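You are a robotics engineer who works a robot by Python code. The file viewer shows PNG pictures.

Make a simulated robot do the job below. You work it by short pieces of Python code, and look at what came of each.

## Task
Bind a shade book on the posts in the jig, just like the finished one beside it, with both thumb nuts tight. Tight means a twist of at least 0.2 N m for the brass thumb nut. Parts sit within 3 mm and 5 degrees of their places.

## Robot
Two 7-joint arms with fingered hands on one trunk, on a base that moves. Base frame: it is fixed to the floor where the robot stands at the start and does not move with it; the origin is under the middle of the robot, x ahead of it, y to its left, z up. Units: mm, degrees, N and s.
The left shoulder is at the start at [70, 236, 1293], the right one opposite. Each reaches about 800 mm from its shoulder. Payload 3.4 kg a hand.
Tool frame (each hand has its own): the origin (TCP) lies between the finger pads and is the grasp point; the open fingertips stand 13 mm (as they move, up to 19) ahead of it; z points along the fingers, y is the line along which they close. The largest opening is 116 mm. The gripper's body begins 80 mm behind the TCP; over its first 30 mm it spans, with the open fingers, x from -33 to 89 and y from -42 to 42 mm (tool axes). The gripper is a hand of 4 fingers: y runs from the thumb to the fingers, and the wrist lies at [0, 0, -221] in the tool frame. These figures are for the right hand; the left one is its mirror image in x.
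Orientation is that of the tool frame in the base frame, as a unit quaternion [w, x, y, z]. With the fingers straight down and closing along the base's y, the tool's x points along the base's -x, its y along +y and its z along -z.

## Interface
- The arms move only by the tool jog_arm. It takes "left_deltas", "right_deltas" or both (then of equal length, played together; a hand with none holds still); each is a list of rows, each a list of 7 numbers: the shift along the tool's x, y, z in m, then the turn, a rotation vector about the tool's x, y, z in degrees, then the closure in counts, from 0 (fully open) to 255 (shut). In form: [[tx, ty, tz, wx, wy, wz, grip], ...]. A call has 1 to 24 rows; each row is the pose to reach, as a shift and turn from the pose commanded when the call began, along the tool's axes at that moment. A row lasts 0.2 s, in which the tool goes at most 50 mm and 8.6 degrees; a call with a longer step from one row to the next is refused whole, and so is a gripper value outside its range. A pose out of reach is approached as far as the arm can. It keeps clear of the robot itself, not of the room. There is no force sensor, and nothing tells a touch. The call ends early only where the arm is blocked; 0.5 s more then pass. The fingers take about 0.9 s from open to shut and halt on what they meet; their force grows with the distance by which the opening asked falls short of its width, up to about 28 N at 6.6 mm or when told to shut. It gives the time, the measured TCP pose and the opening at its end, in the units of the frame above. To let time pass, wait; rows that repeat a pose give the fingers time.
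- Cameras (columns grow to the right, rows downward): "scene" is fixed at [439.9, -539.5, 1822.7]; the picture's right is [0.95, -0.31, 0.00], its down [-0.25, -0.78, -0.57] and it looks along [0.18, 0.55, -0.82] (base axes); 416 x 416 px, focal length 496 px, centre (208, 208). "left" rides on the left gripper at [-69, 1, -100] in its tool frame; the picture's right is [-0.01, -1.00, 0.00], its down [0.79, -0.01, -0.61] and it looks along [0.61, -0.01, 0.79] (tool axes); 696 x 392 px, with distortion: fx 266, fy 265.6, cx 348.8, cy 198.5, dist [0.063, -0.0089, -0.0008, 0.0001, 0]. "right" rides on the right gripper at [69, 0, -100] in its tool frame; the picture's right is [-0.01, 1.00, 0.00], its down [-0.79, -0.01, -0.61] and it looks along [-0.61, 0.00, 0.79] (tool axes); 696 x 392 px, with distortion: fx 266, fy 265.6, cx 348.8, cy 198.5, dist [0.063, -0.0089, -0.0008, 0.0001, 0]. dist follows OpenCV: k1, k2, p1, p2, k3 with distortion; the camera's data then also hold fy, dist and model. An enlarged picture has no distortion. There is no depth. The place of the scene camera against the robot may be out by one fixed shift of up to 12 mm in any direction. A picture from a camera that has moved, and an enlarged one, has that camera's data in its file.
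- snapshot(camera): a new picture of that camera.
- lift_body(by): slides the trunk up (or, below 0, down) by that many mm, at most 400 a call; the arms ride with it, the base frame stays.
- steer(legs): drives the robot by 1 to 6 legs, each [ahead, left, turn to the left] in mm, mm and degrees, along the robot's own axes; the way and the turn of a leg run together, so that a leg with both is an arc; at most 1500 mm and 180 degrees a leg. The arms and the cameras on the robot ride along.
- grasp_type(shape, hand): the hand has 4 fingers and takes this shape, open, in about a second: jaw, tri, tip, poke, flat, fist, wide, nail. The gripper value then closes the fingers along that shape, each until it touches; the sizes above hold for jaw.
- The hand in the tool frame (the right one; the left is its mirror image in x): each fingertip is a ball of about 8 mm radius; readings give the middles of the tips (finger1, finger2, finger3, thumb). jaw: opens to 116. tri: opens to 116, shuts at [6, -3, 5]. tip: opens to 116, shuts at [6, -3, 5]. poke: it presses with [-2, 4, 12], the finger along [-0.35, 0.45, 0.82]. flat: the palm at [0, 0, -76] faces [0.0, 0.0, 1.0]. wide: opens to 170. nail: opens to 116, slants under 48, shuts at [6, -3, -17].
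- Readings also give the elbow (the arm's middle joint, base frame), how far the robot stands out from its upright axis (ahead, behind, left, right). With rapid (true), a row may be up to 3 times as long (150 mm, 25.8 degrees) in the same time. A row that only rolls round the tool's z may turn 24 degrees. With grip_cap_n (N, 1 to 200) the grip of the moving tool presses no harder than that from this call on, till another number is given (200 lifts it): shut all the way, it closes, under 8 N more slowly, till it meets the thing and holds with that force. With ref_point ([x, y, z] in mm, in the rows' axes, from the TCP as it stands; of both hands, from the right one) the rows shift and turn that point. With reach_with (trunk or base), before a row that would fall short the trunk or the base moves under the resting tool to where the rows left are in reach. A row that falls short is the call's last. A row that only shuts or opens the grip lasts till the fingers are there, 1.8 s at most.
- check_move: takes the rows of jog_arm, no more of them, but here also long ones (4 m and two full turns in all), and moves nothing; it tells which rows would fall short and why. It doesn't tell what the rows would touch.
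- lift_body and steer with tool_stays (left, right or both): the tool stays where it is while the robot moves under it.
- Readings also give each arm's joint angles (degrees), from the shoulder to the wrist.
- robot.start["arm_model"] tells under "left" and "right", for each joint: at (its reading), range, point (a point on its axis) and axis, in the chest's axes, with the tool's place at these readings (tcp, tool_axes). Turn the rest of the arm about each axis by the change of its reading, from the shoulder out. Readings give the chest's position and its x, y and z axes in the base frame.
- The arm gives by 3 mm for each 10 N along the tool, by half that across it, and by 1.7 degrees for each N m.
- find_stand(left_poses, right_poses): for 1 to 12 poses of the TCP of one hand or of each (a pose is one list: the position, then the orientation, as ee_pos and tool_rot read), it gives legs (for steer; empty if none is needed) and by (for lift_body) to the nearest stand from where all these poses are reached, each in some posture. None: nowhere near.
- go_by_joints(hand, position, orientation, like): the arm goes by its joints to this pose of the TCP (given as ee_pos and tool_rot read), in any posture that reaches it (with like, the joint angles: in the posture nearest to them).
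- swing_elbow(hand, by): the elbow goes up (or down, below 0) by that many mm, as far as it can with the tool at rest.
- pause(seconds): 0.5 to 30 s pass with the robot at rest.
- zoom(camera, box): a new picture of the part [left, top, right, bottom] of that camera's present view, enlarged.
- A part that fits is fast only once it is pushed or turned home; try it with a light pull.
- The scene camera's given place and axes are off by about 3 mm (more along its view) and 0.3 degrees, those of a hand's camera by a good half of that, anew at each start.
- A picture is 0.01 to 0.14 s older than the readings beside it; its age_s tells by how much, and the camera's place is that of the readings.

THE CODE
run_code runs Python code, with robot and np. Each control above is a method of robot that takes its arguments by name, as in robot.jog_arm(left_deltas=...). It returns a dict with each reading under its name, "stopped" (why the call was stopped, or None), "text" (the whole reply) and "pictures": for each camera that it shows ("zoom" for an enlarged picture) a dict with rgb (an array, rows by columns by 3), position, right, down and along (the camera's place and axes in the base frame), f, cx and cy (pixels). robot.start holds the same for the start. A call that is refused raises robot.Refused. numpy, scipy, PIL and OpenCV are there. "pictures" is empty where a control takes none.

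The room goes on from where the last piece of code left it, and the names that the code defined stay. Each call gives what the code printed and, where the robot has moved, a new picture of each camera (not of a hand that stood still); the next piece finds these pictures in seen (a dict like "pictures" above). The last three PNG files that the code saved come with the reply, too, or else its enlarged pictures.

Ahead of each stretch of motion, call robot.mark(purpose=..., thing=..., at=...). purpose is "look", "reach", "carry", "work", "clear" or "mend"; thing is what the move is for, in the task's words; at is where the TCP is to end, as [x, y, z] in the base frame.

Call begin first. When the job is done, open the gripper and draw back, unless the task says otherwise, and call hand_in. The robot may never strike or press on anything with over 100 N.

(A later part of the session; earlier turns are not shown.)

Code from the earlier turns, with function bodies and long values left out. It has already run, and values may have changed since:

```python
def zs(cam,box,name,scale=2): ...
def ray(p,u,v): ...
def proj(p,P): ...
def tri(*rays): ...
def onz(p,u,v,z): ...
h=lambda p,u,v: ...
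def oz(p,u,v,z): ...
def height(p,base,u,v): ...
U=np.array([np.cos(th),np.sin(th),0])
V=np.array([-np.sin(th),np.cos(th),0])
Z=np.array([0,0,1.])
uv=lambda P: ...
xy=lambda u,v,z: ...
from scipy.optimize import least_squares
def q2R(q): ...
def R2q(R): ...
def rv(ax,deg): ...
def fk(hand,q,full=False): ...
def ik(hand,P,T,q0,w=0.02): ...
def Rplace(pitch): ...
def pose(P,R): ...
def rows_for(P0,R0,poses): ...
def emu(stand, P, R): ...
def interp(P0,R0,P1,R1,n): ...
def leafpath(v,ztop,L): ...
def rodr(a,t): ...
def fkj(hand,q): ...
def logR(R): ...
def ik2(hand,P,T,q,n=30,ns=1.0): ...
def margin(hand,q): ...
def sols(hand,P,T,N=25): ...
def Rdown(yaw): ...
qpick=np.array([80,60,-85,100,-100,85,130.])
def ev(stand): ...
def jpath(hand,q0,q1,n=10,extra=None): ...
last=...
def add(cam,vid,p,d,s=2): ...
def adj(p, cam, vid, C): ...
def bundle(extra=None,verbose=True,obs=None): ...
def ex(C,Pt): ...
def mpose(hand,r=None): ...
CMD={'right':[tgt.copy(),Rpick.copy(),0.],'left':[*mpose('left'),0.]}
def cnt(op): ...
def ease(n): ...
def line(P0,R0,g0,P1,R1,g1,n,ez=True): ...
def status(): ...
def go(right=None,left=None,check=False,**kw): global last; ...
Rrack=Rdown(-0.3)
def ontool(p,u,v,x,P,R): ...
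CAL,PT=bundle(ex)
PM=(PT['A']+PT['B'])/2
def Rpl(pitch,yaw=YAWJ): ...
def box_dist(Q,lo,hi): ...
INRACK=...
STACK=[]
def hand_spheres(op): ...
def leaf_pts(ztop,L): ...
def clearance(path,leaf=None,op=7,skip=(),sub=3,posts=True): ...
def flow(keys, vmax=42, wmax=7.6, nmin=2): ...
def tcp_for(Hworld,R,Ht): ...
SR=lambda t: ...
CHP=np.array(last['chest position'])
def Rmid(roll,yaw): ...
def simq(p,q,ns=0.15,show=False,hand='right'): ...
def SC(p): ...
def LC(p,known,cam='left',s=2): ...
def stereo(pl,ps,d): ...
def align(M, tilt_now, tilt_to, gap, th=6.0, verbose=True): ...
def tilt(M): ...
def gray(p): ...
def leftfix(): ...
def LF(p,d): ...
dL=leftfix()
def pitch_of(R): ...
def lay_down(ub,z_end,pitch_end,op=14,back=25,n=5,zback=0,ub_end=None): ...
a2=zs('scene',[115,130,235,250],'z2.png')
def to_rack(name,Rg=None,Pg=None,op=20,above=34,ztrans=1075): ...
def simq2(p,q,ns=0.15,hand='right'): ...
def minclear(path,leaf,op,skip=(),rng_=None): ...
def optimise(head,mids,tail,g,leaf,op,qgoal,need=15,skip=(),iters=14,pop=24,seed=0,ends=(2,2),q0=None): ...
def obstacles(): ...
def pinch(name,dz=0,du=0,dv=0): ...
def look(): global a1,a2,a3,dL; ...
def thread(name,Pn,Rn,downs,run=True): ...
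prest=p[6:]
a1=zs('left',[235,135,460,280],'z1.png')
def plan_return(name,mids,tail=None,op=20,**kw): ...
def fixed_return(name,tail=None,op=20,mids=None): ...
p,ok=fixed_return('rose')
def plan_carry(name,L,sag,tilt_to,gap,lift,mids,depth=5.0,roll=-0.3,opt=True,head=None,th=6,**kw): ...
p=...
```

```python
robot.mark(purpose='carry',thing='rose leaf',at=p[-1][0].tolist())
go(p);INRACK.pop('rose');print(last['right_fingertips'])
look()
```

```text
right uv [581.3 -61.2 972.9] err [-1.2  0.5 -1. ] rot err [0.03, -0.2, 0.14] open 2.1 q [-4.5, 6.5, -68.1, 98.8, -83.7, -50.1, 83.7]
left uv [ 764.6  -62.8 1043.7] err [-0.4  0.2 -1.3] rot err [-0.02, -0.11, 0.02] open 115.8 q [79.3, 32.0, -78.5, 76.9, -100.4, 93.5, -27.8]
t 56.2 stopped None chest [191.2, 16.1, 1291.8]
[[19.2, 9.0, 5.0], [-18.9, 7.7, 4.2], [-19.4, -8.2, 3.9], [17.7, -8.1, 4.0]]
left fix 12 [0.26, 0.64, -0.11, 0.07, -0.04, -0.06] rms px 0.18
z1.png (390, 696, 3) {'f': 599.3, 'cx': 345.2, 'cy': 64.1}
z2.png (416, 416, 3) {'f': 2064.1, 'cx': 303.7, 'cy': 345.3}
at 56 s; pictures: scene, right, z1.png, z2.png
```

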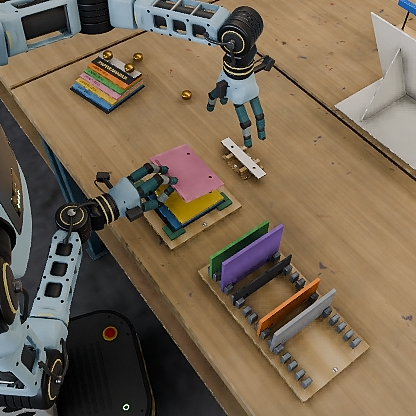

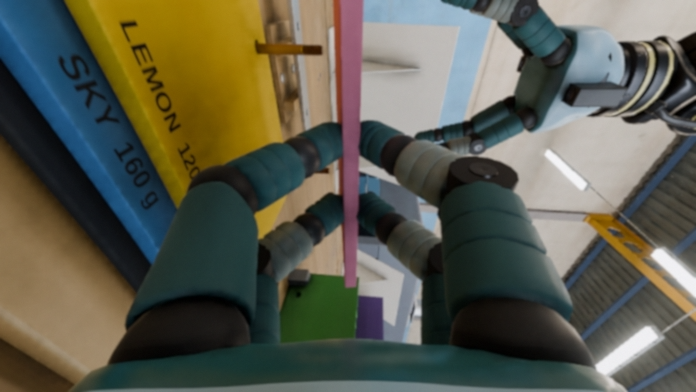

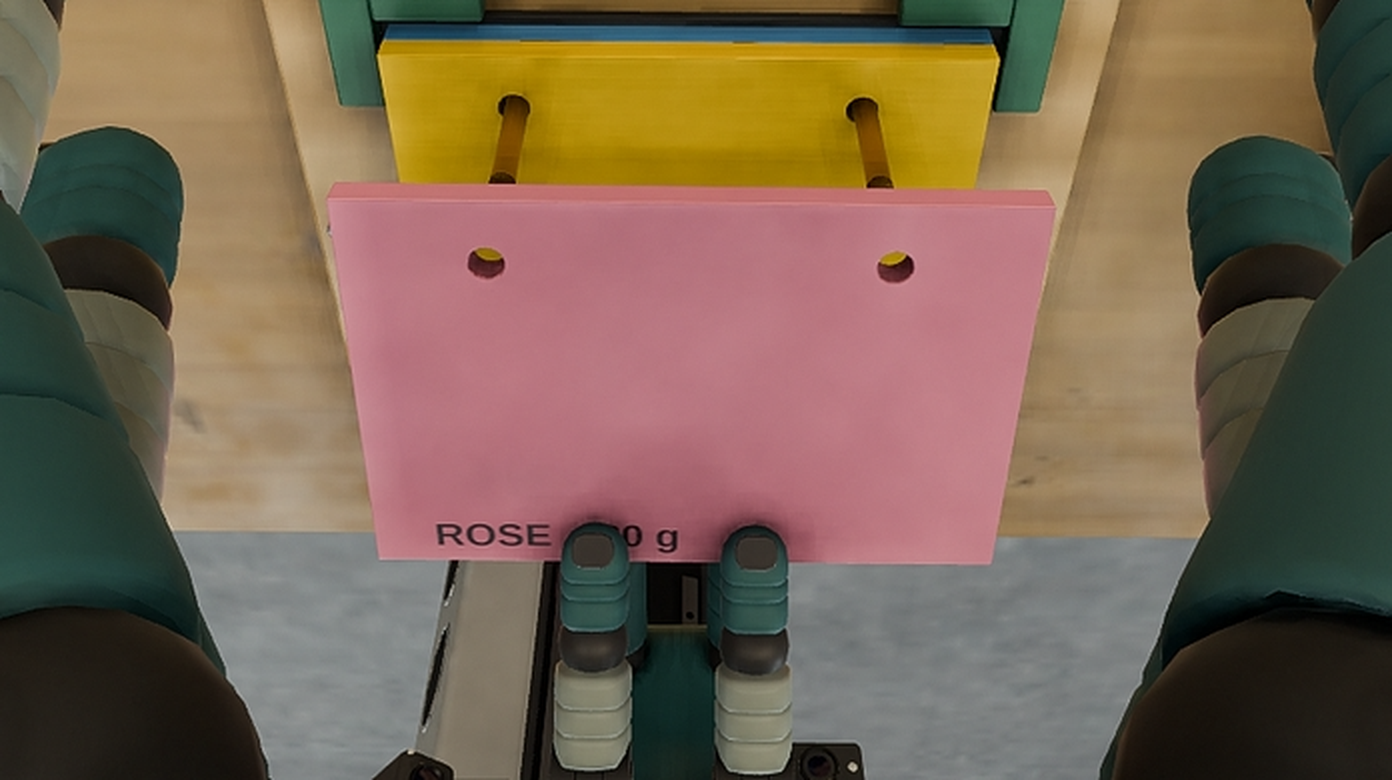

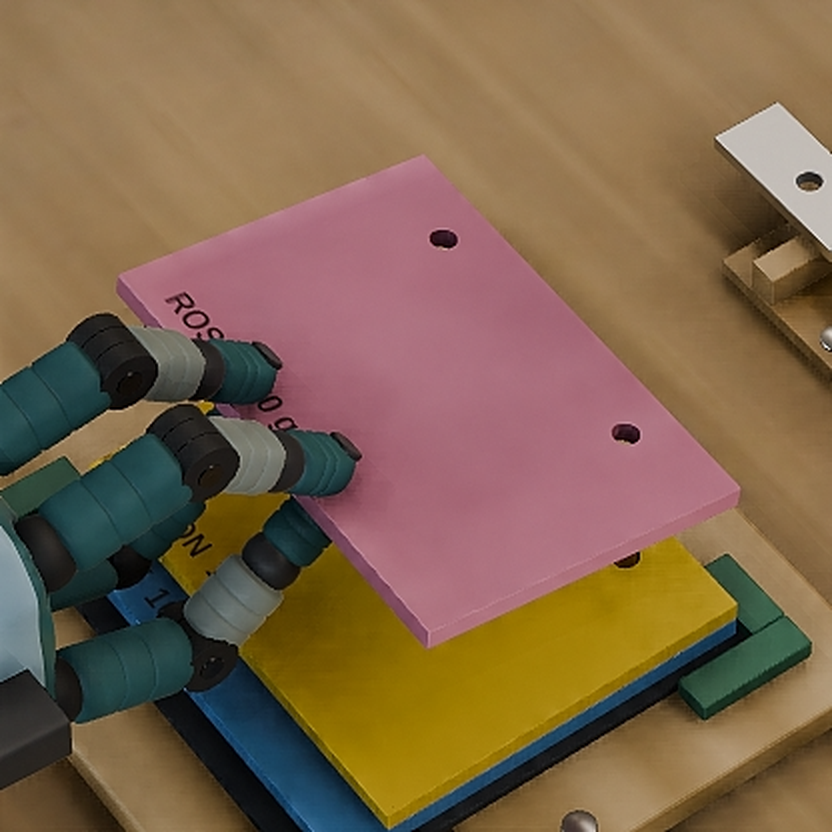

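```python
M=stereo(LF(a1,dL),SC(a2),{'hA':((486.5,263),(443.5,239)),'hB':((895.5,267),(626,433.5)),'cFL':((328,199),(424,155)),'cFR':((1056,208),(739,489)),'cNL':((380,559),(117,277)),'cNR':((992,564),(428,631)),'yFR':((999,59),(736,603))})
print(tilt(M))
Pn,Rn=align(M,tilt(M),9.5,4)
p=thread('rose leaf',Pn,Rn,(2.5,6,10,14),run=False)
```

```text
hA [662.  -21.9 966.6] [0.3, 0.3] tool [39.5  1.7 80.9]
hB [ 661.5 -105.4  966.5] [0.3, 0.3] tool [-44.1   1.1  80.5]
cFL [676.7   8.5 964. ] [0.2, 0.2] tool [69.9  0.6 95.7]
cFR [ 675.4 -136.2  963.9] [0.4, 0.4] tool [-74.8  -0.3  94.7]
cNL [578.3   9.3 980.1] [0.1, 0.1] tool [70.5  7.2 -3.8]
cNR [ 577.8 -135.6  980.4] [0.6, 0.6] tool [-74.4   6.8  -4.1]
yFR [ 676.4 -135.4  912. ] [0.2, 0.2] tool [-73.7 -51.8 100.7]
9.452956090305996
holes off (u,v,z) [-0.  -0.2  4.7] turn [-0.09, 0.0, 0.15] tcp shift [ 0.  -0.1 -4.6]
clear [((4.8, 6.0), ('hand', 'st0')), ((5.4, 6.0), ('hand', 'st1')), ((10.4, 6.0), ('hand', 'board')), ((15.1, 6.0), ('hand', 'jig')), ((22.2, 6.0), ('hand', 'blkL')), ((25.8, 6.0), ('hand', 'blkR')), ((26.9, 6.0), ('hand', 'table'))]
at 56 s; pictures: none, as the robot has not moved
```

```python
STACK[:]=[(131,898.6,905.1),(115,905.1,911.6)]
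p=thread('rose leaf',Pn,Rn,(2.5,6,10,13.5))
```

```text
clear [((4.8, 6.0), ('hand', 'st0')), ((5.1, 6.0), ('hand', 'st1')), ((10.9, 6.0), ('hand', 'board')), ((15.6, 6.0), ('hand', 'jig')), ((22.4, 6.0), ('hand', 'blkL')), ((26.1, 6.0), ('hand', 'blkR')), ((27.4, 6.0), ('hand', 'table'))]
right uv [582.3 -61.8 955.1] err [-0.2 -0.  -0.7] rot err [0.07, -0.18, 0.03] open 2.5 q [-3.7, 6.5, -68.4, 95.3, -85.7, -50.1, 87.9]
left uv [ 764.5  -62.9 1043.7] err [-0.5  0.1 -1.3] rot err [-0.02, -0.11, 0.02] open 115.8 q [79.3, 32.0, -78.5, 76.9, -100.4, 93.5, -27.8]
t 57.8 stopped None chest [191.1, 16.0, 1291.8]
z1.png (390, 696, 3) {'f': 865.8, 'cx': 344.1, 'cy': 125.1}
z2.png (416, 416, 3) {'f': 1720.1, 'cx': 322.4, 'cy': 270.4}
at 58 s; pictures: scene, right, z1.png, z2.png
```

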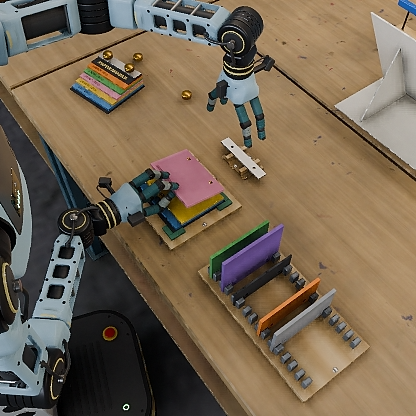

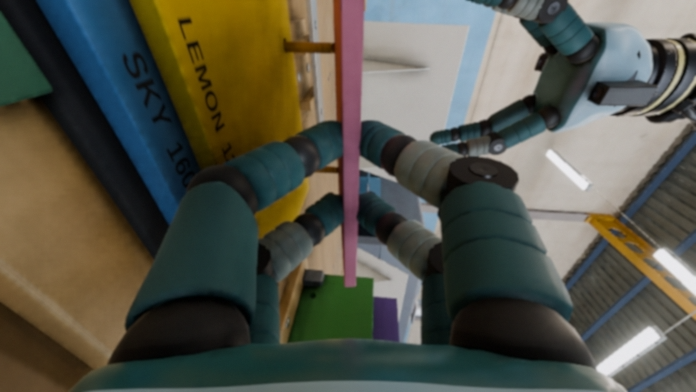

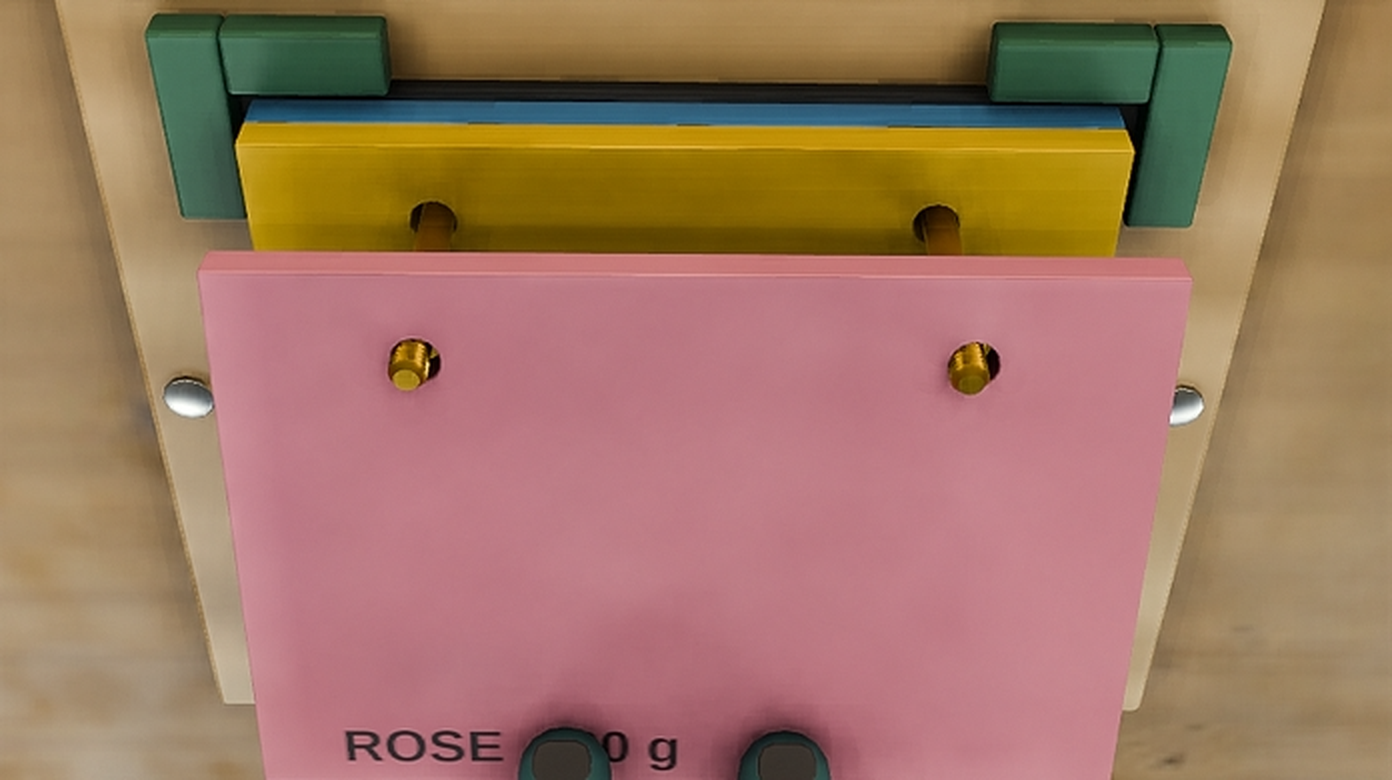

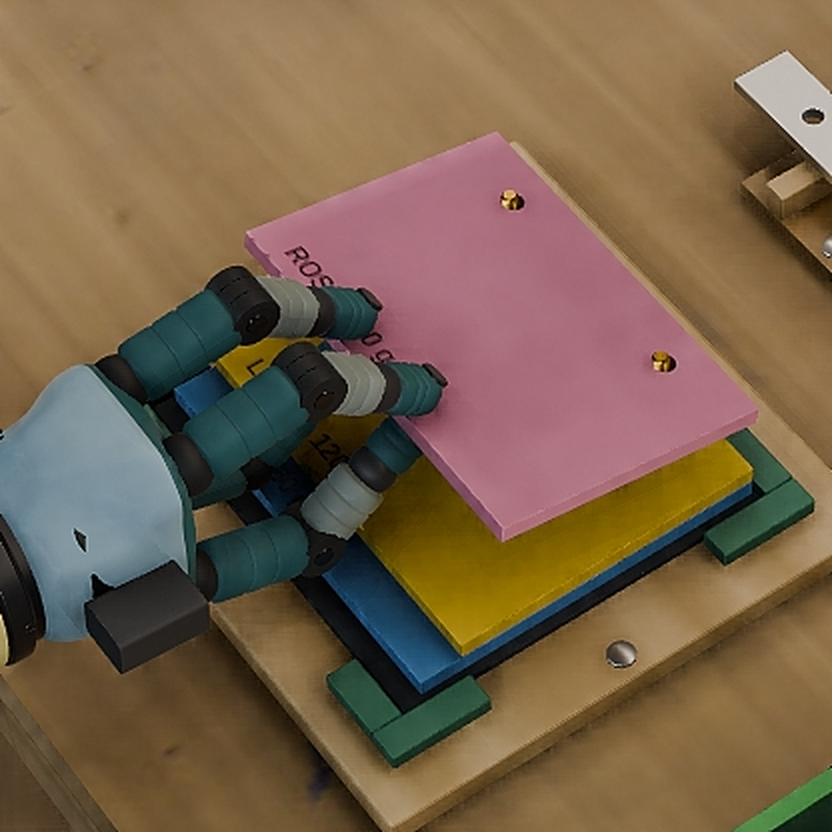

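```python
PM=PM+V*0.5-U*0.2
p=lay_down(None,925,33)
clearance([tuple(CMD['right'])]+p,op=14)
robot.mark(purpose='carry',thing='rose leaf',at=p[5][0].tolist())
go(p[:6]);prest=p[6:]
a1=zs('left',[235,135,460,280],'z1.png')
```

```text
ball from [585.  -61.8 942.5]
clear [((2.8, 0.3), ('hand', 'st0')), ((2.9, 6.0), ('hand', 'st1')), ((8.9, 0.3), ('hand', 'board')), ((13.6, 0.3), ('hand', 'jig')), ((21.4, 0.3), ('hand', 'blkL')), ((25.1, 0.3), ('hand', 'blkR')), ((25.4, 0.3), ('hand', 'table'))]
right uv [589.4 -61.4 939.6] err [-0.4  0.5 -0.2] rot err [0.02, 0.08, 0.05] open 13.7 q [-5.9, -1.4, -59.9, 104.9, -44.6, -59.8, 46.5]
left uv [ 764.5  -62.7 1043.7] err [-0.5  0.3 -1.3] rot err [-0.02, -0.11, 0.02] open 115.8 q [79.2, 32.0, -78.5, 76.9, -100.4, 93.4, -27.8]
t 59.7 stopped None chest [192.4, 15.6, 1292.5]
z1.png (390, 696, 3) {'f': 716.9, 'cx': 351.3, 'cy': 170.5}
at 60 s; pictures: scene, right, z1.png
```

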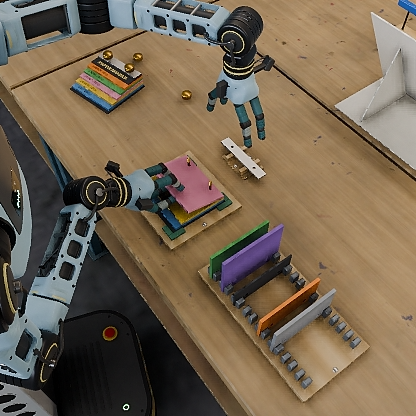

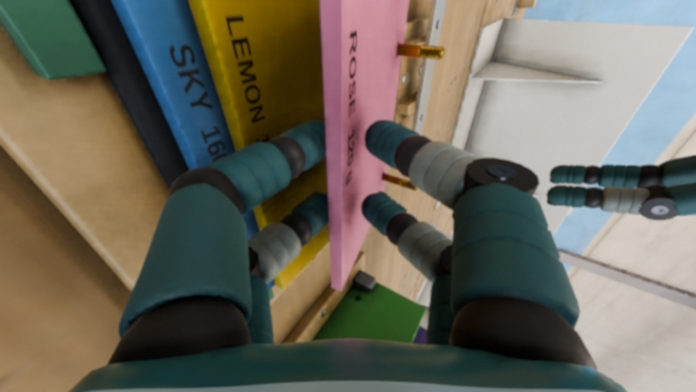

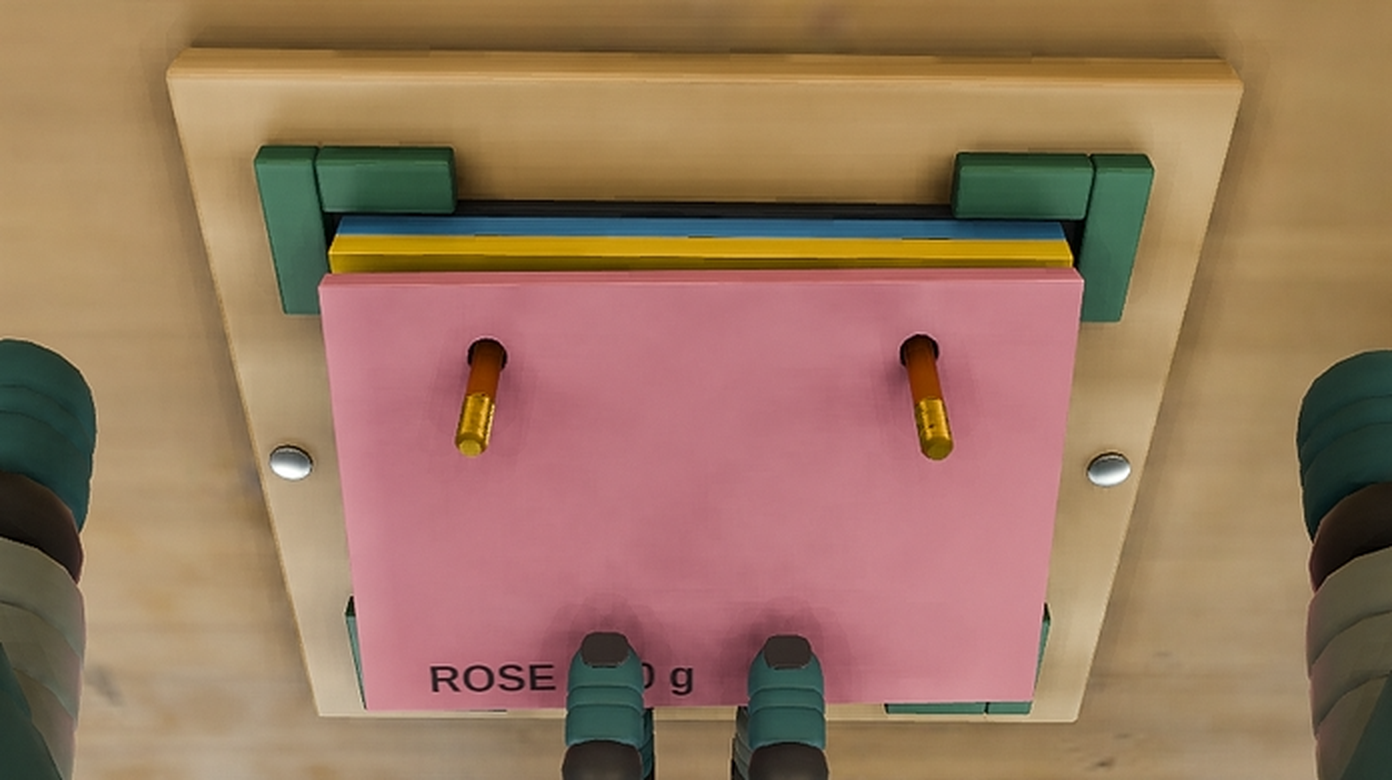

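```python
STACK.append((99,911.6,918.1))
robot.mark(purpose='clear',thing='rose leaf',at=prest[-1][0].tolist())
go(prest);print(last['right_fingertips'])
b1=zs('right',[150,100,360,300],'z1.png')
b2=zs('scene',[110,160,180,230],'z2.png')
b3=zs('left',[270,230,430,360],'z3.png')
```

```text
right uv [564.7 -61.6 940.5] err [-0.1  0.3  0.7] rot err [0.08, 0.0, 0.08] open 13.5 q [-9.4, 1.1, -61.8, 108.5, -47.5, -60.4, 47.7]
left uv [ 764.6  -62.8 1043.7] err [-0.4  0.2 -1.3] rot err [-0.02, -0.11, 0.02] open 115.8 q [79.2, 31.9, -78.5, 76.9, -100.4, 93.4, -27.8]
t 61.2 stopped None chest [192.4, 15.5, 1292.5]
[[19.8, 15.3, 4.9], [-18.7, 14.3, 4.6], [-18.6, -14.1, 4.6], [19.7, -15.1, 5.7]]
z1.png (390, 696, 3) {'f': 521.8, 'cx': 526.2, 'cy': 191.6}
z2.png (416, 416, 3) {'f': 2948.8, 'cx': 582.4, 'cy': 285.3}
z3.png (390, 696, 3) {'f': 814.0, 'cx': 344.4, 'cy': -96.0}
at 61 s; pictures: scene, right, z1.png, z2.png, z3.png
```

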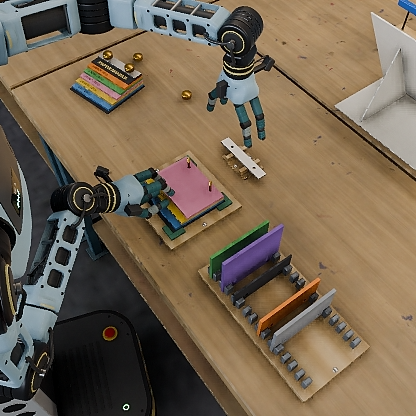

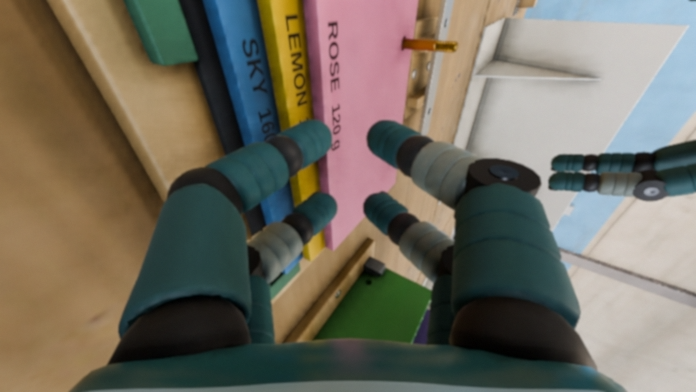

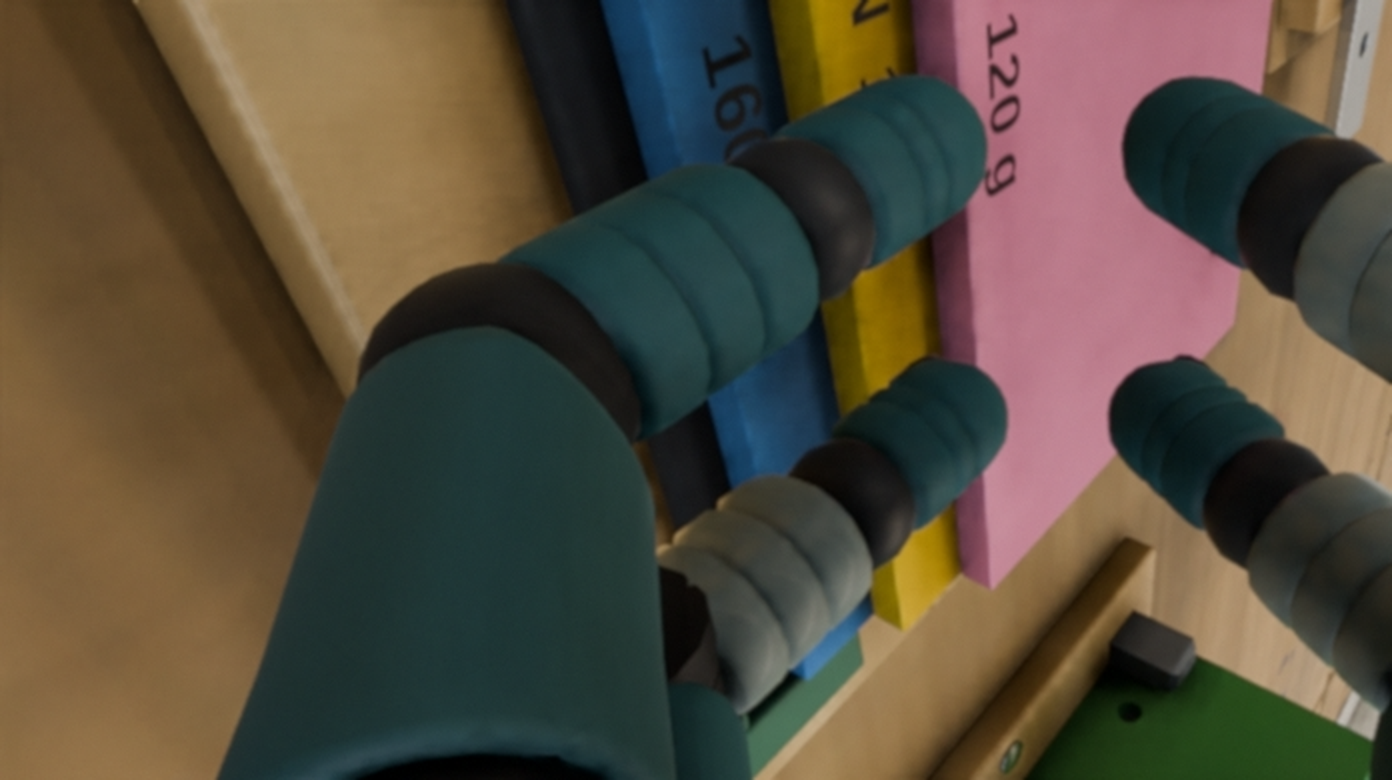

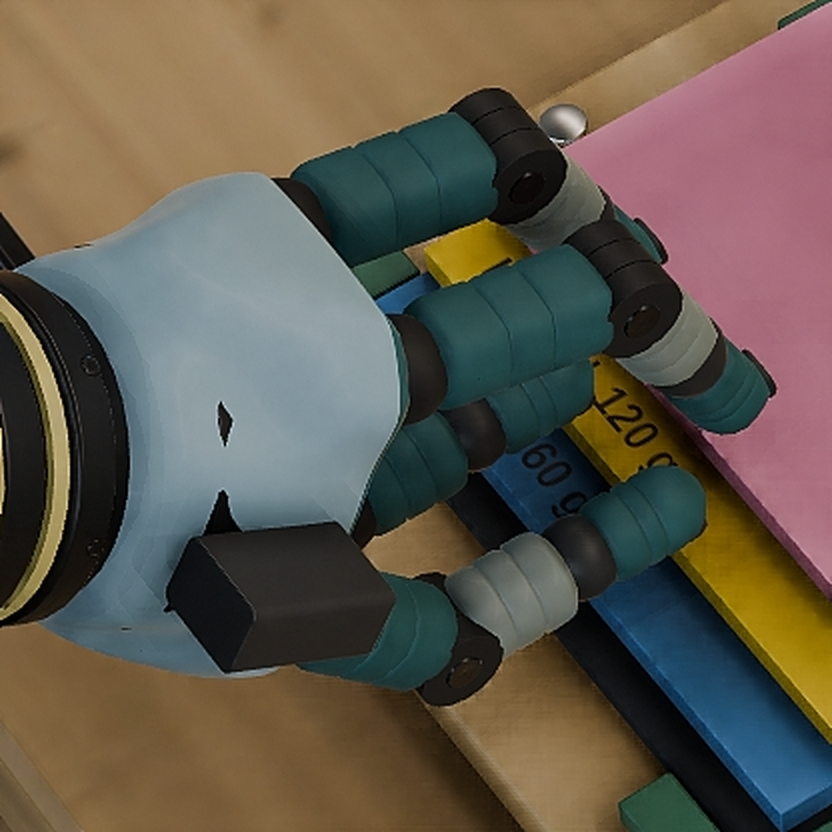

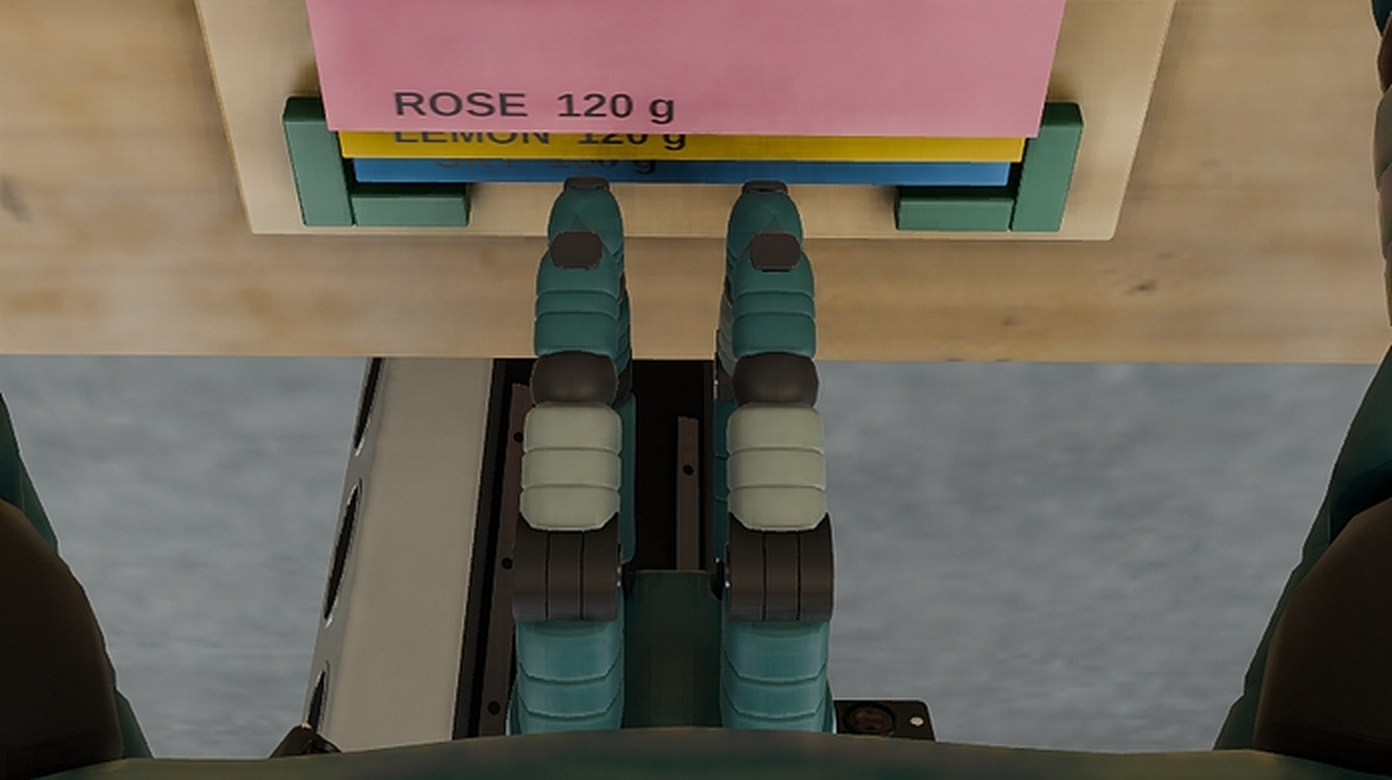

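```python
P,R=mpose('right');pr_=adj(b1,'right','x',CAL)
def fit_sphere(p,pts,x):
    rays=[ray(p,u/2,v/2) for u,v in pts];rays=[(R.T@(o-P),R.T@d) for o,d in rays]
    s=least_squares(lambda a:[np.linalg.norm(np.cross(np.array([x,a[0],a[1]])-o,d))-a[2] for o,d in rays],[-35,-30,10] if pts[0][0]<700 else [-15,4,8])
    return s.x,np.round(abs(s.fun).max(),2)
print('pip',fit_sphere(pr_,[(360,378),(378,322),(425,282),(490,263),(636,440),(640,410)],19))
print('dip',fit_sphere(pr_,[(735,157),(770,139),(810,138),(868,265),(828,298)],19))
print('tip',fit_sphere(pr_,[(900,75),(945,80),(978,112),(986,150),(970,200),(940,228)],19.5))
for nm,q,x in [('upper hub',(642,320),-29.5),('upper hub2',(527,187),8.5),('lower hub',(467,670),-29.5),('lower dip',(582,556),-19),('lower tip',(672,502),-19)]:
    print(nm,ontool(SC(b2),q[0]/2,q[1]/2,x,P,R))
pl_=LF(b3,leftfix())
for nm,q,x in [('hub L',(624,578),8.5),('hub R',(726,580),-8.5),('dip',(574,378),19)]:
    o,d=h(pl_,*q);o=R.T@(o-P);d=R.T@d
    print(nm,[ (o+d*(y-o[1])/d[1]) for y in (28,40,44)])
print('hub radius',np.linalg.norm(ontool(SC(b2),642/2,320/2,-29.5,P,R)-ontool(SC(b2),675/2,290/2,-29.5,P,R)))
```

```text
pip (array([-42.9, -32.4,  10.2]), np.float64(0.22))
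dip (array([-25.2,  -4.5,   8.4]), np.float64(0.03))
tip (array([-15.1,  10.2,   8.7]), np.float64(0.26))
upper hub [-29.5  44.5 -43. ]
upper hub2 [  8.5  43.4 -41.5]
lower hub [-29.5 -37.9 -42.1]
lower dip [-19.  -23.1 -14.2]
lower tip [-19.  -11.8   2.2]
left fix 12 [0.28, 0.57, -0.07, 0.07, -0.03, -0.06] rms px 0.21
hub L [array([  8.8,  28. , -50.5]), array([  8.5,  40. , -43.7]), array([  8.3,  44. , -41.4])]
hub R [array([-10. ,  28. , -50.8]), array([ -9.6,  40. , -44. ]), array([ -9.4,  44. , -41.7])]
dip [array([ 18.2,  28. , -12.6]), array([17.4, 40. , -7.4]), array([17.2, 44. , -5.6])]
hub radius 7.740992277315268
at 61 s; pictures: 132_zoom.png
```

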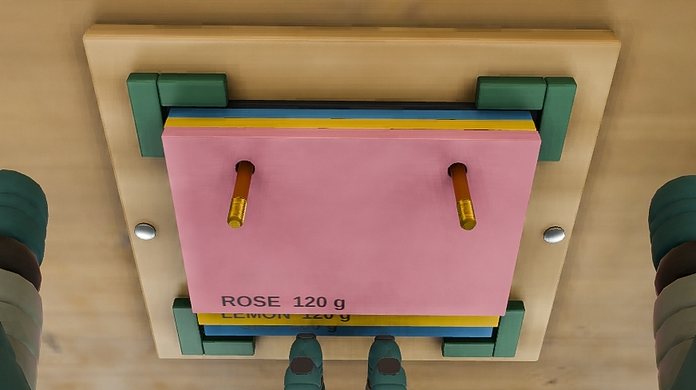

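```python
def hand_spheres(op):
    yt=op/2+7.5;a=np.array([30,-85.]);b=np.array([yt,4.5]);k=np.array([0.62*yt+33,-39.]);S=[]
    for x in (19,-19):
        for s in (1,-1):
            for t in np.linspace(0,1,9):
                c=b+(k-b)*t;S.append(([x,s*c[0],c[1]],8.3+2*t))
            for t in np.linspace(0.2,1,4):
                c=k+(a-k)*t;S.append(([x,s*c[0],c[1]],10.3+2*t))
    for x in (-20,0,20):
        for y in (-30,0,30):
            for z in (-90,-110,-130): S.append(([x,y,z],13))
    S+=[([70,0,-100],22),([-45,0,-115],16),([0,0,-165],50),([0,0,-221],55)]
    return np.array([s[0] for s in S],float),np.array([s[1] for s in S])
for k_ in INRACK: INRACK[k_]=(INRACK[k_][0],INRACK[k_][1],6.5 if k_!='cover' else 4)
Rf=rv(U,-21)@Rrack;opf=17
Pf=xy(610.3,-272.4-3.25-8-2.0,973)-Rf@np.array([0,-(opf/2+7.5),4.5]);print(uv(Pf))
clearance(line(Pf+Z*30,Rf,0,Pf,Rf,0,6),op=opf)
p,xr,ok=plan_return('fern',[[570,-100,992,77,63],[570,-125,1030,78,28],[595,-190,1050,35,4.],[608,-250,1030,-5,0]],tail=[(Pf+Z*26,Rf,cnt(opf))],op=opf,need=18)
```

```text
[ 610.4 -269.1  971.5]
clear [((1.6, 3.7), ('hand', 'fern')), ((4.5, 5.0), ('hand', 'plum'))]
cost 109.2 [[546.0, -96.0, 991.0, 82.0, 66.0], [558.0, -153.0, 1032.0, 86.0, 42.0], [579.0, -218.0, 1065.0, 43.0, 12.0], [608.0, -236.0, 1045.0, 1.0, 3.0]]
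clear [((5.7, 0.3), ('hand', 'st1')), ((8.1, 24.0), ('hand', 'fern')), ((10.3, 24.0), ('hand', 'plum')), ((11.4, 0.3), ('hand', 'st0')), ((11.5, 0.3), ('hand', 'st2')), ((17.3, 0.3), ('hand', 'board')), ((20.9, 0.3), ('hand', 'jig')), ((27.0, 0.3), ('hand', 'blkL')), ((28.1, 2.3), ('hand', 'blkR'))]
every row is in reach
[560.8 -62.9 944.5] [ -9.5   4.6 -62.8 109.6 -49.7 -56.5  50.8] 0.0 [ 148.2 -279.1 1021.8]
[554.5 -67.  954.1] [ -9.5  11.  -63.7 112.4 -53.6 -49.   55.8] 0.0 [ 138.5 -307.7 1023.2]
[549.6 -74.2 965. ] [ -8.9  17.4 -63.6 115.  -57.2 -41.   61.1] 0.0 [ 132.  -337.9 1027.6]
[546.6 -84.2 977.3] [ -7.8  24.  -62.4 117.5 -59.7 -32.3  66.4] 0.0 [ 129.1 -369.2 1035.4]
[545.5 -96.2 990.9] [ -5.7  30.6 -60.2 120.  -59.7 -23.   70.7] 0.0 [ 130.6 -400.9 1046.6]
[ 547.8 -112.5 1005.3] [ -1.9  37.4 -57.5 121.9 -55.5 -13.2  73.6] 0.0 [ 138.6 -434.4 1062.7]
[ 552.3 -132.  1019.3] [  2.8  43.6 -54.5 122.  -50.5  -2.3  76.8] 0.0 [ 149.2 -463.9 1081.8]
[ 557.4 -151.6 1031.8] [  9.   48.5 -53.  120.1 -45.8   9.   80.1] 0.0 [ 163.3 -487.8 1101.9]
[ 561.6 -167.6 1041.2] [ 20.7  53.9 -58.1 118.3 -44.   16.6  86.3] 0.0 [ 186.6 -513.2 1131.3]
[ 564.8 -180.1 1048.5] [ 34.7  57.7 -66.4 117.2 -47.   21.9  96. ] 0.0 [ 209.  -531.7 1163.2]
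[ 567.5 -190.2 1054.2] [ 46.9  59.  -73.3 116.1 -52.5  27.8 106.3] 0.0 [ 227.3 -541.2 1189. ]
[ 570.2 -198.7 1058.8] [ 56.4  58.5 -77.7 114.7 -58.1  34.7 115.2] 0.0 [ 243.7 -544.7 1208.1]
[ 572.9 -206.2 1062.3] [ 63.8  56.6 -80.4 112.9 -63.   42.1 122.2] 0.0 [ 260.5 -544.4 1222.8]
[ 576.  -212.7 1064.7] [ 69.9  53.8 -82.3 110.8 -67.   49.5 127.6] 0.0 [ 278.6 -541.  1235.5]
[ 579.9 -218.4 1065.5] [ 75.   50.2 -84.1 108.5 -70.7  56.4 131.7] 0.0 [ 297.9 -534.9 1247.3]
[ 585.6 -222.3 1064.3] [ 79.4  45.9 -86.1 106.  -74.4  62.4 135.2] 0.0 [ 318.6 -525.5 1258.7]
[ 592.1 -225.  1061.7] [ 83.3  41.1 -88.4 103.2 -77.8  67.9 138.1] 0.0 [ 339.6 -513.  1269.9]
[ 598.5 -227.3 1058. ] [ 86.5  35.9 -90.8 100.3 -81.1  72.8 140.5] 0.0 [ 359.7 -497.7 1280.7]
[ 603.9 -230.  1053.2] [ 89.3  30.8 -93.5  97.5 -84.1  77.2 142.5] 0.0 [ 377.7 -480.6 1290.6]
[ 607.5 -233.9 1047.4] [ 91.5  25.9 -96.5  95.  -87.   81.2 144.3] 0.0 [ 393.1 -462.9 1298.9]
[ 608.9 -240.7 1038.6] [ 93.   21.4 -99.8  93.1 -90.   84.7 145.7] 0.0 [ 405.2 -445.9 1304.4]
[ 609.9 -252.5 1021.7] [  93.3   17.5 -103.8   91.   -93.6   87.1  146.8] 0.0 [ 415.  -430.3 1304.2]
[ 610.3 -263.9 1005. ] [  92.9   14.5 -107.5   89.2  -96.9   88.6  147.7] 0.0 [ 421.9 -417.9 1300.6]
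[ 610.4 -269.1  997.5] [  92.5   13.1 -109.1   88.3  -98.3   89.3  148.1] 0.0 [ 424.7 -412.3 1298.3]
rows 24 err 0.0 margin 22 maxstep 14 end [  92.5   13.1 -109.1   88.3  -98.3   89.3  148.1]
at 61 s; pictures: scene
```

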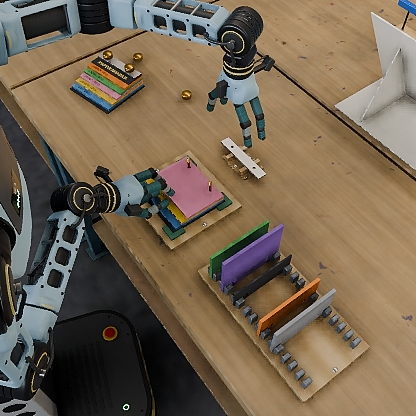

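```python
robot.mark(purpose='reach',thing='fern leaf',at=Pf.tolist())
go(p);print(last['right_fingertips'])
b1=zs('right',[130,0,560,330],'z1.png')
b2=zs('left',[470,130,696,360],'z2.png')
b3=zs('scene',[190,170,310,290],'z3.png')
```

```text
right uv [ 610.7 -267.7  999.6] err [0.4 1.4 2.1] rot err [-0.16, -0.15, -0.05] open 15.2 q [90.6, 13.9, -105.8, 88.9, -100.8, 92.0, 148.1]
left uv [ 764.5  -63.3 1043.8] err [-0.5 -0.3 -1.2] rot err [0.09, -0.13, 0.02] open 115.8 q [79.2, 32.2, -78.5, 77.4, -100.4, 93.4, -27.5]
t 66.7 stopped None chest [193.6, 15.1, 1293.6]
[[19.1, 15.9, 5.0], [-18.6, 17.1, 4.6], [-19.2, -16.3, 5.5], [18.4, -16.7, 4.8]]
z1.png (390, 696, 3) {'f': 321.3, 'cx': 352.1, 'cy': 232.5}
z2.png (390, 696, 3) {'f': 461.6, 'cx': 97.1, 'cy': 116.9}
z3.png (416, 416, 3) {'f': 1720.1, 'cx': 62.4, 'cy': 131.7}
at 67 s; pictures: scene, right, z1.png, z2.png, z3.png
```

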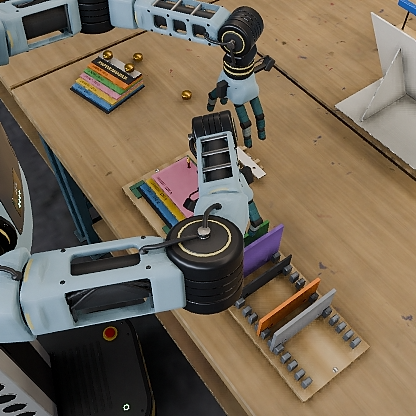

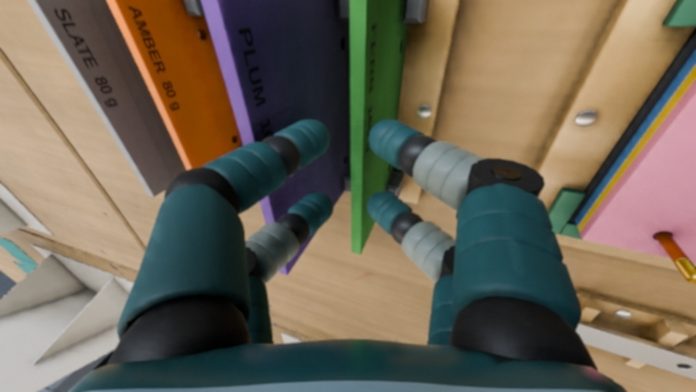

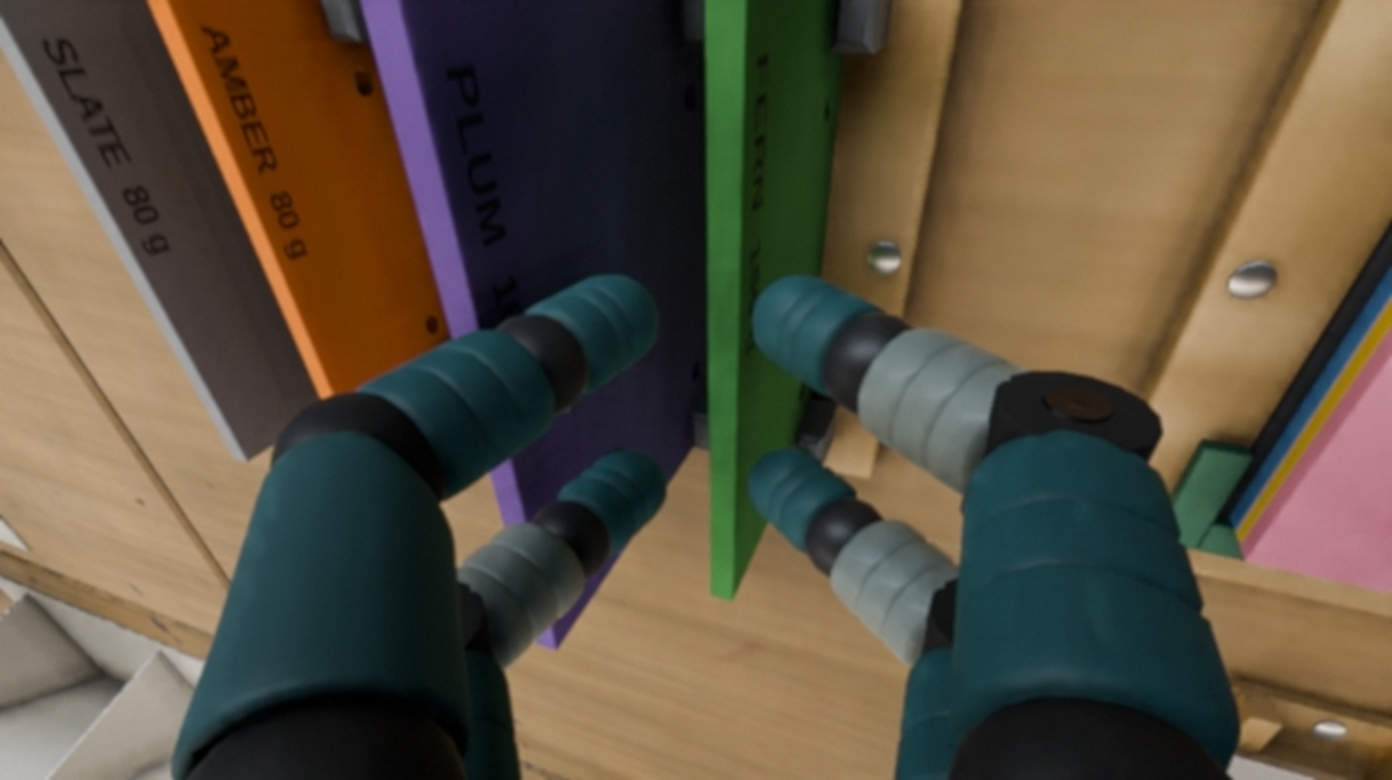

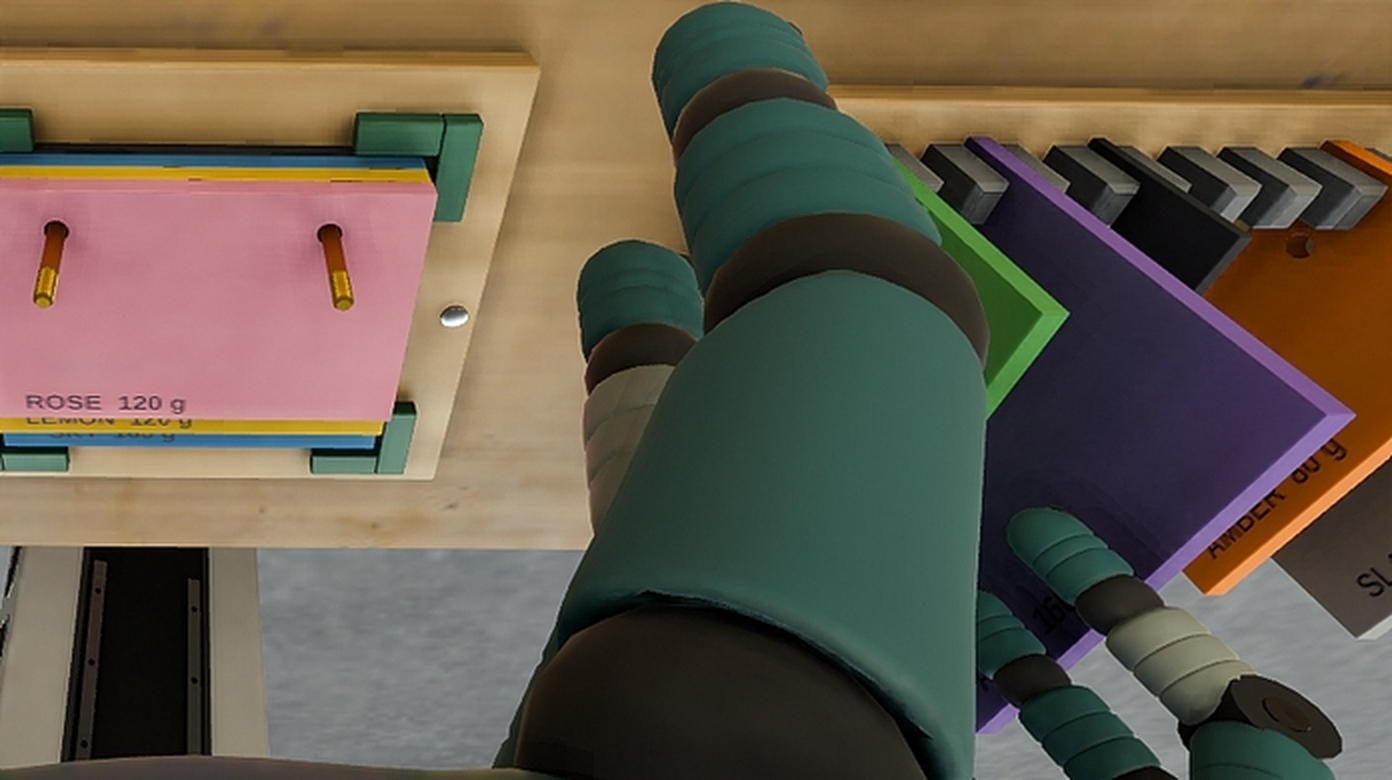

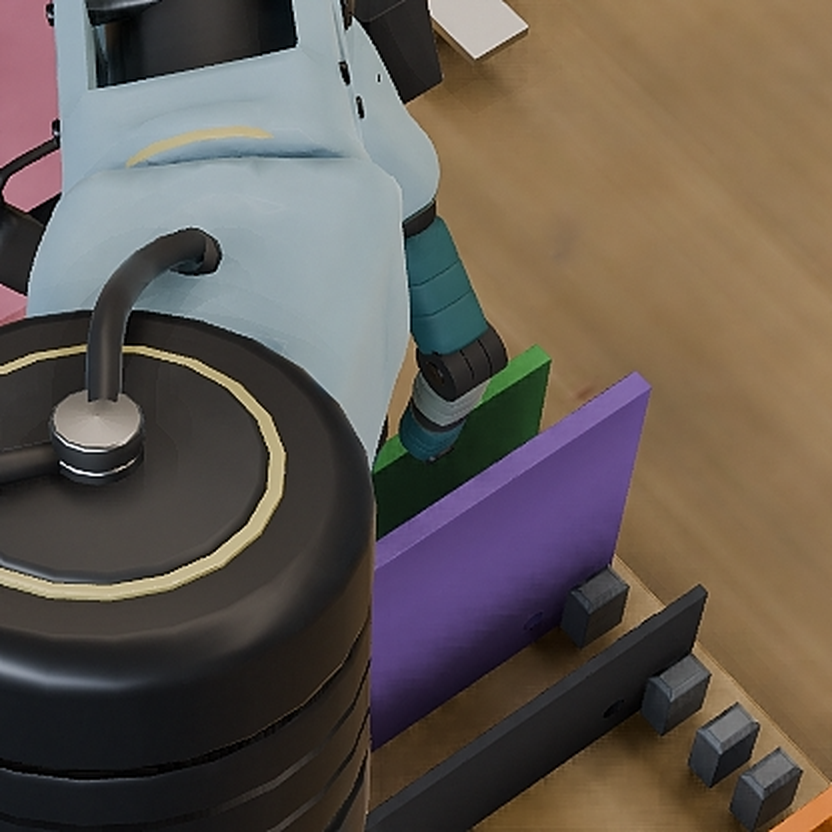

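```python
pr_=adj(b1,'right','x',CAL)
print('fern far',uv(oz(pr_,723,598,978)),'near',uv(oz(pr_,726,5,978)),'plum far',uv(oz(pr_,548,646,1010)),uv(oz(pr_,381,5,1010)))
P,R=mpose('right')
print([uv(P+R@np.array(t)) for t in last['right_fingertips']])
```

```text
fern far [ 680.2 -270.1  978. ] near [ 545.3 -269.9  978. ] plum far [ 678.7 -306.6 1010. ] [ 544.  -306.5 1010. ]
[array([ 591.8, -254.5,  989.1]), array([ 629.5, -253.5,  989.2]), array([ 629.8, -285. , 1000.4]), array([ 592.2, -284.9, 1001.1])]
at 67 s; pictures: none, as the robot has not moved
```

```python
print('scene fern far',uv(oz(SC(b3),542,352,978)),'plum far',uv(oz(SC(b3),643,379,1010)))
dL=leftfix();pl_=LF(b2,dL)
print('left fern',uv(tri(h(pl_,1059,314),h(SC(b3),542,352))[0]),'plum',uv(tri(h(pl_,1342,414),h(SC(b3),643,379))[0]))
X,e=tri(h(pl_,1042,541),h(SC(b3),427,436));print('far tip',uv(X),e,R.T@(X-P))
X,e=tri(h(pl_,1287,713),h(SC(b3),487,350));print('hub',uv(X),e,R.T@(X-P))
for k in ('gf','puf','of','sf','jsr','B'): print(k,proj(pr_,PT[k])*2)
print(np.round(R.T@(pr_['position']-P),1))
```

```text
scene fern far [ 682.3 -272.9  978. ] plum far [ 682.6 -310.9 1010. ]
left fix 12 [0.22, 0.7, -0.11, 0.05, -0.04, -0.04] rms px 0.19
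left fern [ 682.8 -273.2  977.9] plum [ 683.1 -310.8 1009.6]
far tip [ 625.8 -285.3 1001.6] [0.6, 0.6] [-15.2 -17.    4.5]
hub [ 634.5 -296.  1049.9] [0.3, 0.3] [-24.1 -44.4 -36.6]
gf [713.2 600.4]
puf [536.4 650.5]
of [344.6 458.7]
sf [233.3 461.5]
jsr [1245.8  282.2]
B [1482.1  655.3]
[ 69.1   1.8 -99.3]
at 67 s; pictures: 140_zoom.png
```

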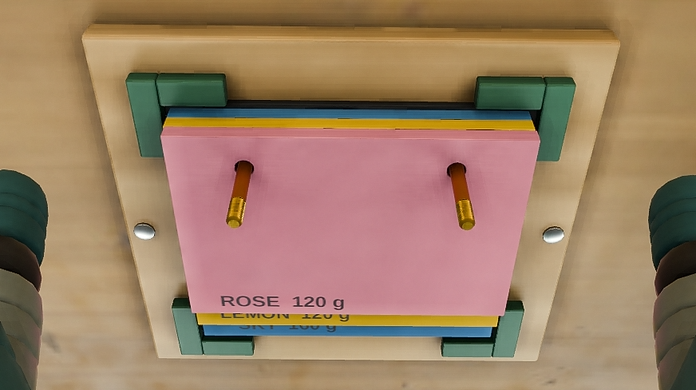

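```python
Pg=Pf+V*0.4-Z*1.0
p=line(*CMD['right'],Pg,Rf,cnt(opf),4)+[(Pg,Rf,255)]
robot.mark(purpose='reach',thing='fern leaf',at=Pg.tolist())
go(p,grip_cap_n=10);print(last['right_fingertips'])
b1=zs('right',[130,0,560,330],'z1.png')
b2=zs('left',[540,160,696,340],'z2.png')
b3=zs('scene',[215,205,295,285],'z3.png')
```

```text
right uv [ 610.6 -267.7  969.2] err [ 0.2  1.  -1.3] rot err [0.09, -0.03, 0.16] open 2.9 q [87.7, 13.0, -107.7, 87.0, -103.1, 89.2, 148.3]
left uv [ 764.8  -63.1 1043.6] err [-0.2 -0.1 -1.4] rot err [0.09, -0.13, 0.02] open 115.8 q [79.2, 32.2, -78.5, 77.4, -100.4, 93.5, -27.5]
t 68.8 stopped None chest [193.8, 15.3, 1293.5]
[[18.5, 9.4, 4.2], [-19.3, 9.9, 5.3], [-18.3, -9.1, 4.1], [18.6, -8.5, 4.9]]
z1.png (390, 696, 3) {'f': 321.3, 'cx': 352.1, 'cy': 232.5}
z2.png (390, 696, 3) {'f': 596.6, 'cx': -78.2, 'cy': 83.7}
z3.png (416, 416, 3) {'f': 2580.2, 'cx': -36.4, 'cy': 15.6}
at 69 s; pictures: scene, right, z1.png, z2.png, z3.png
```

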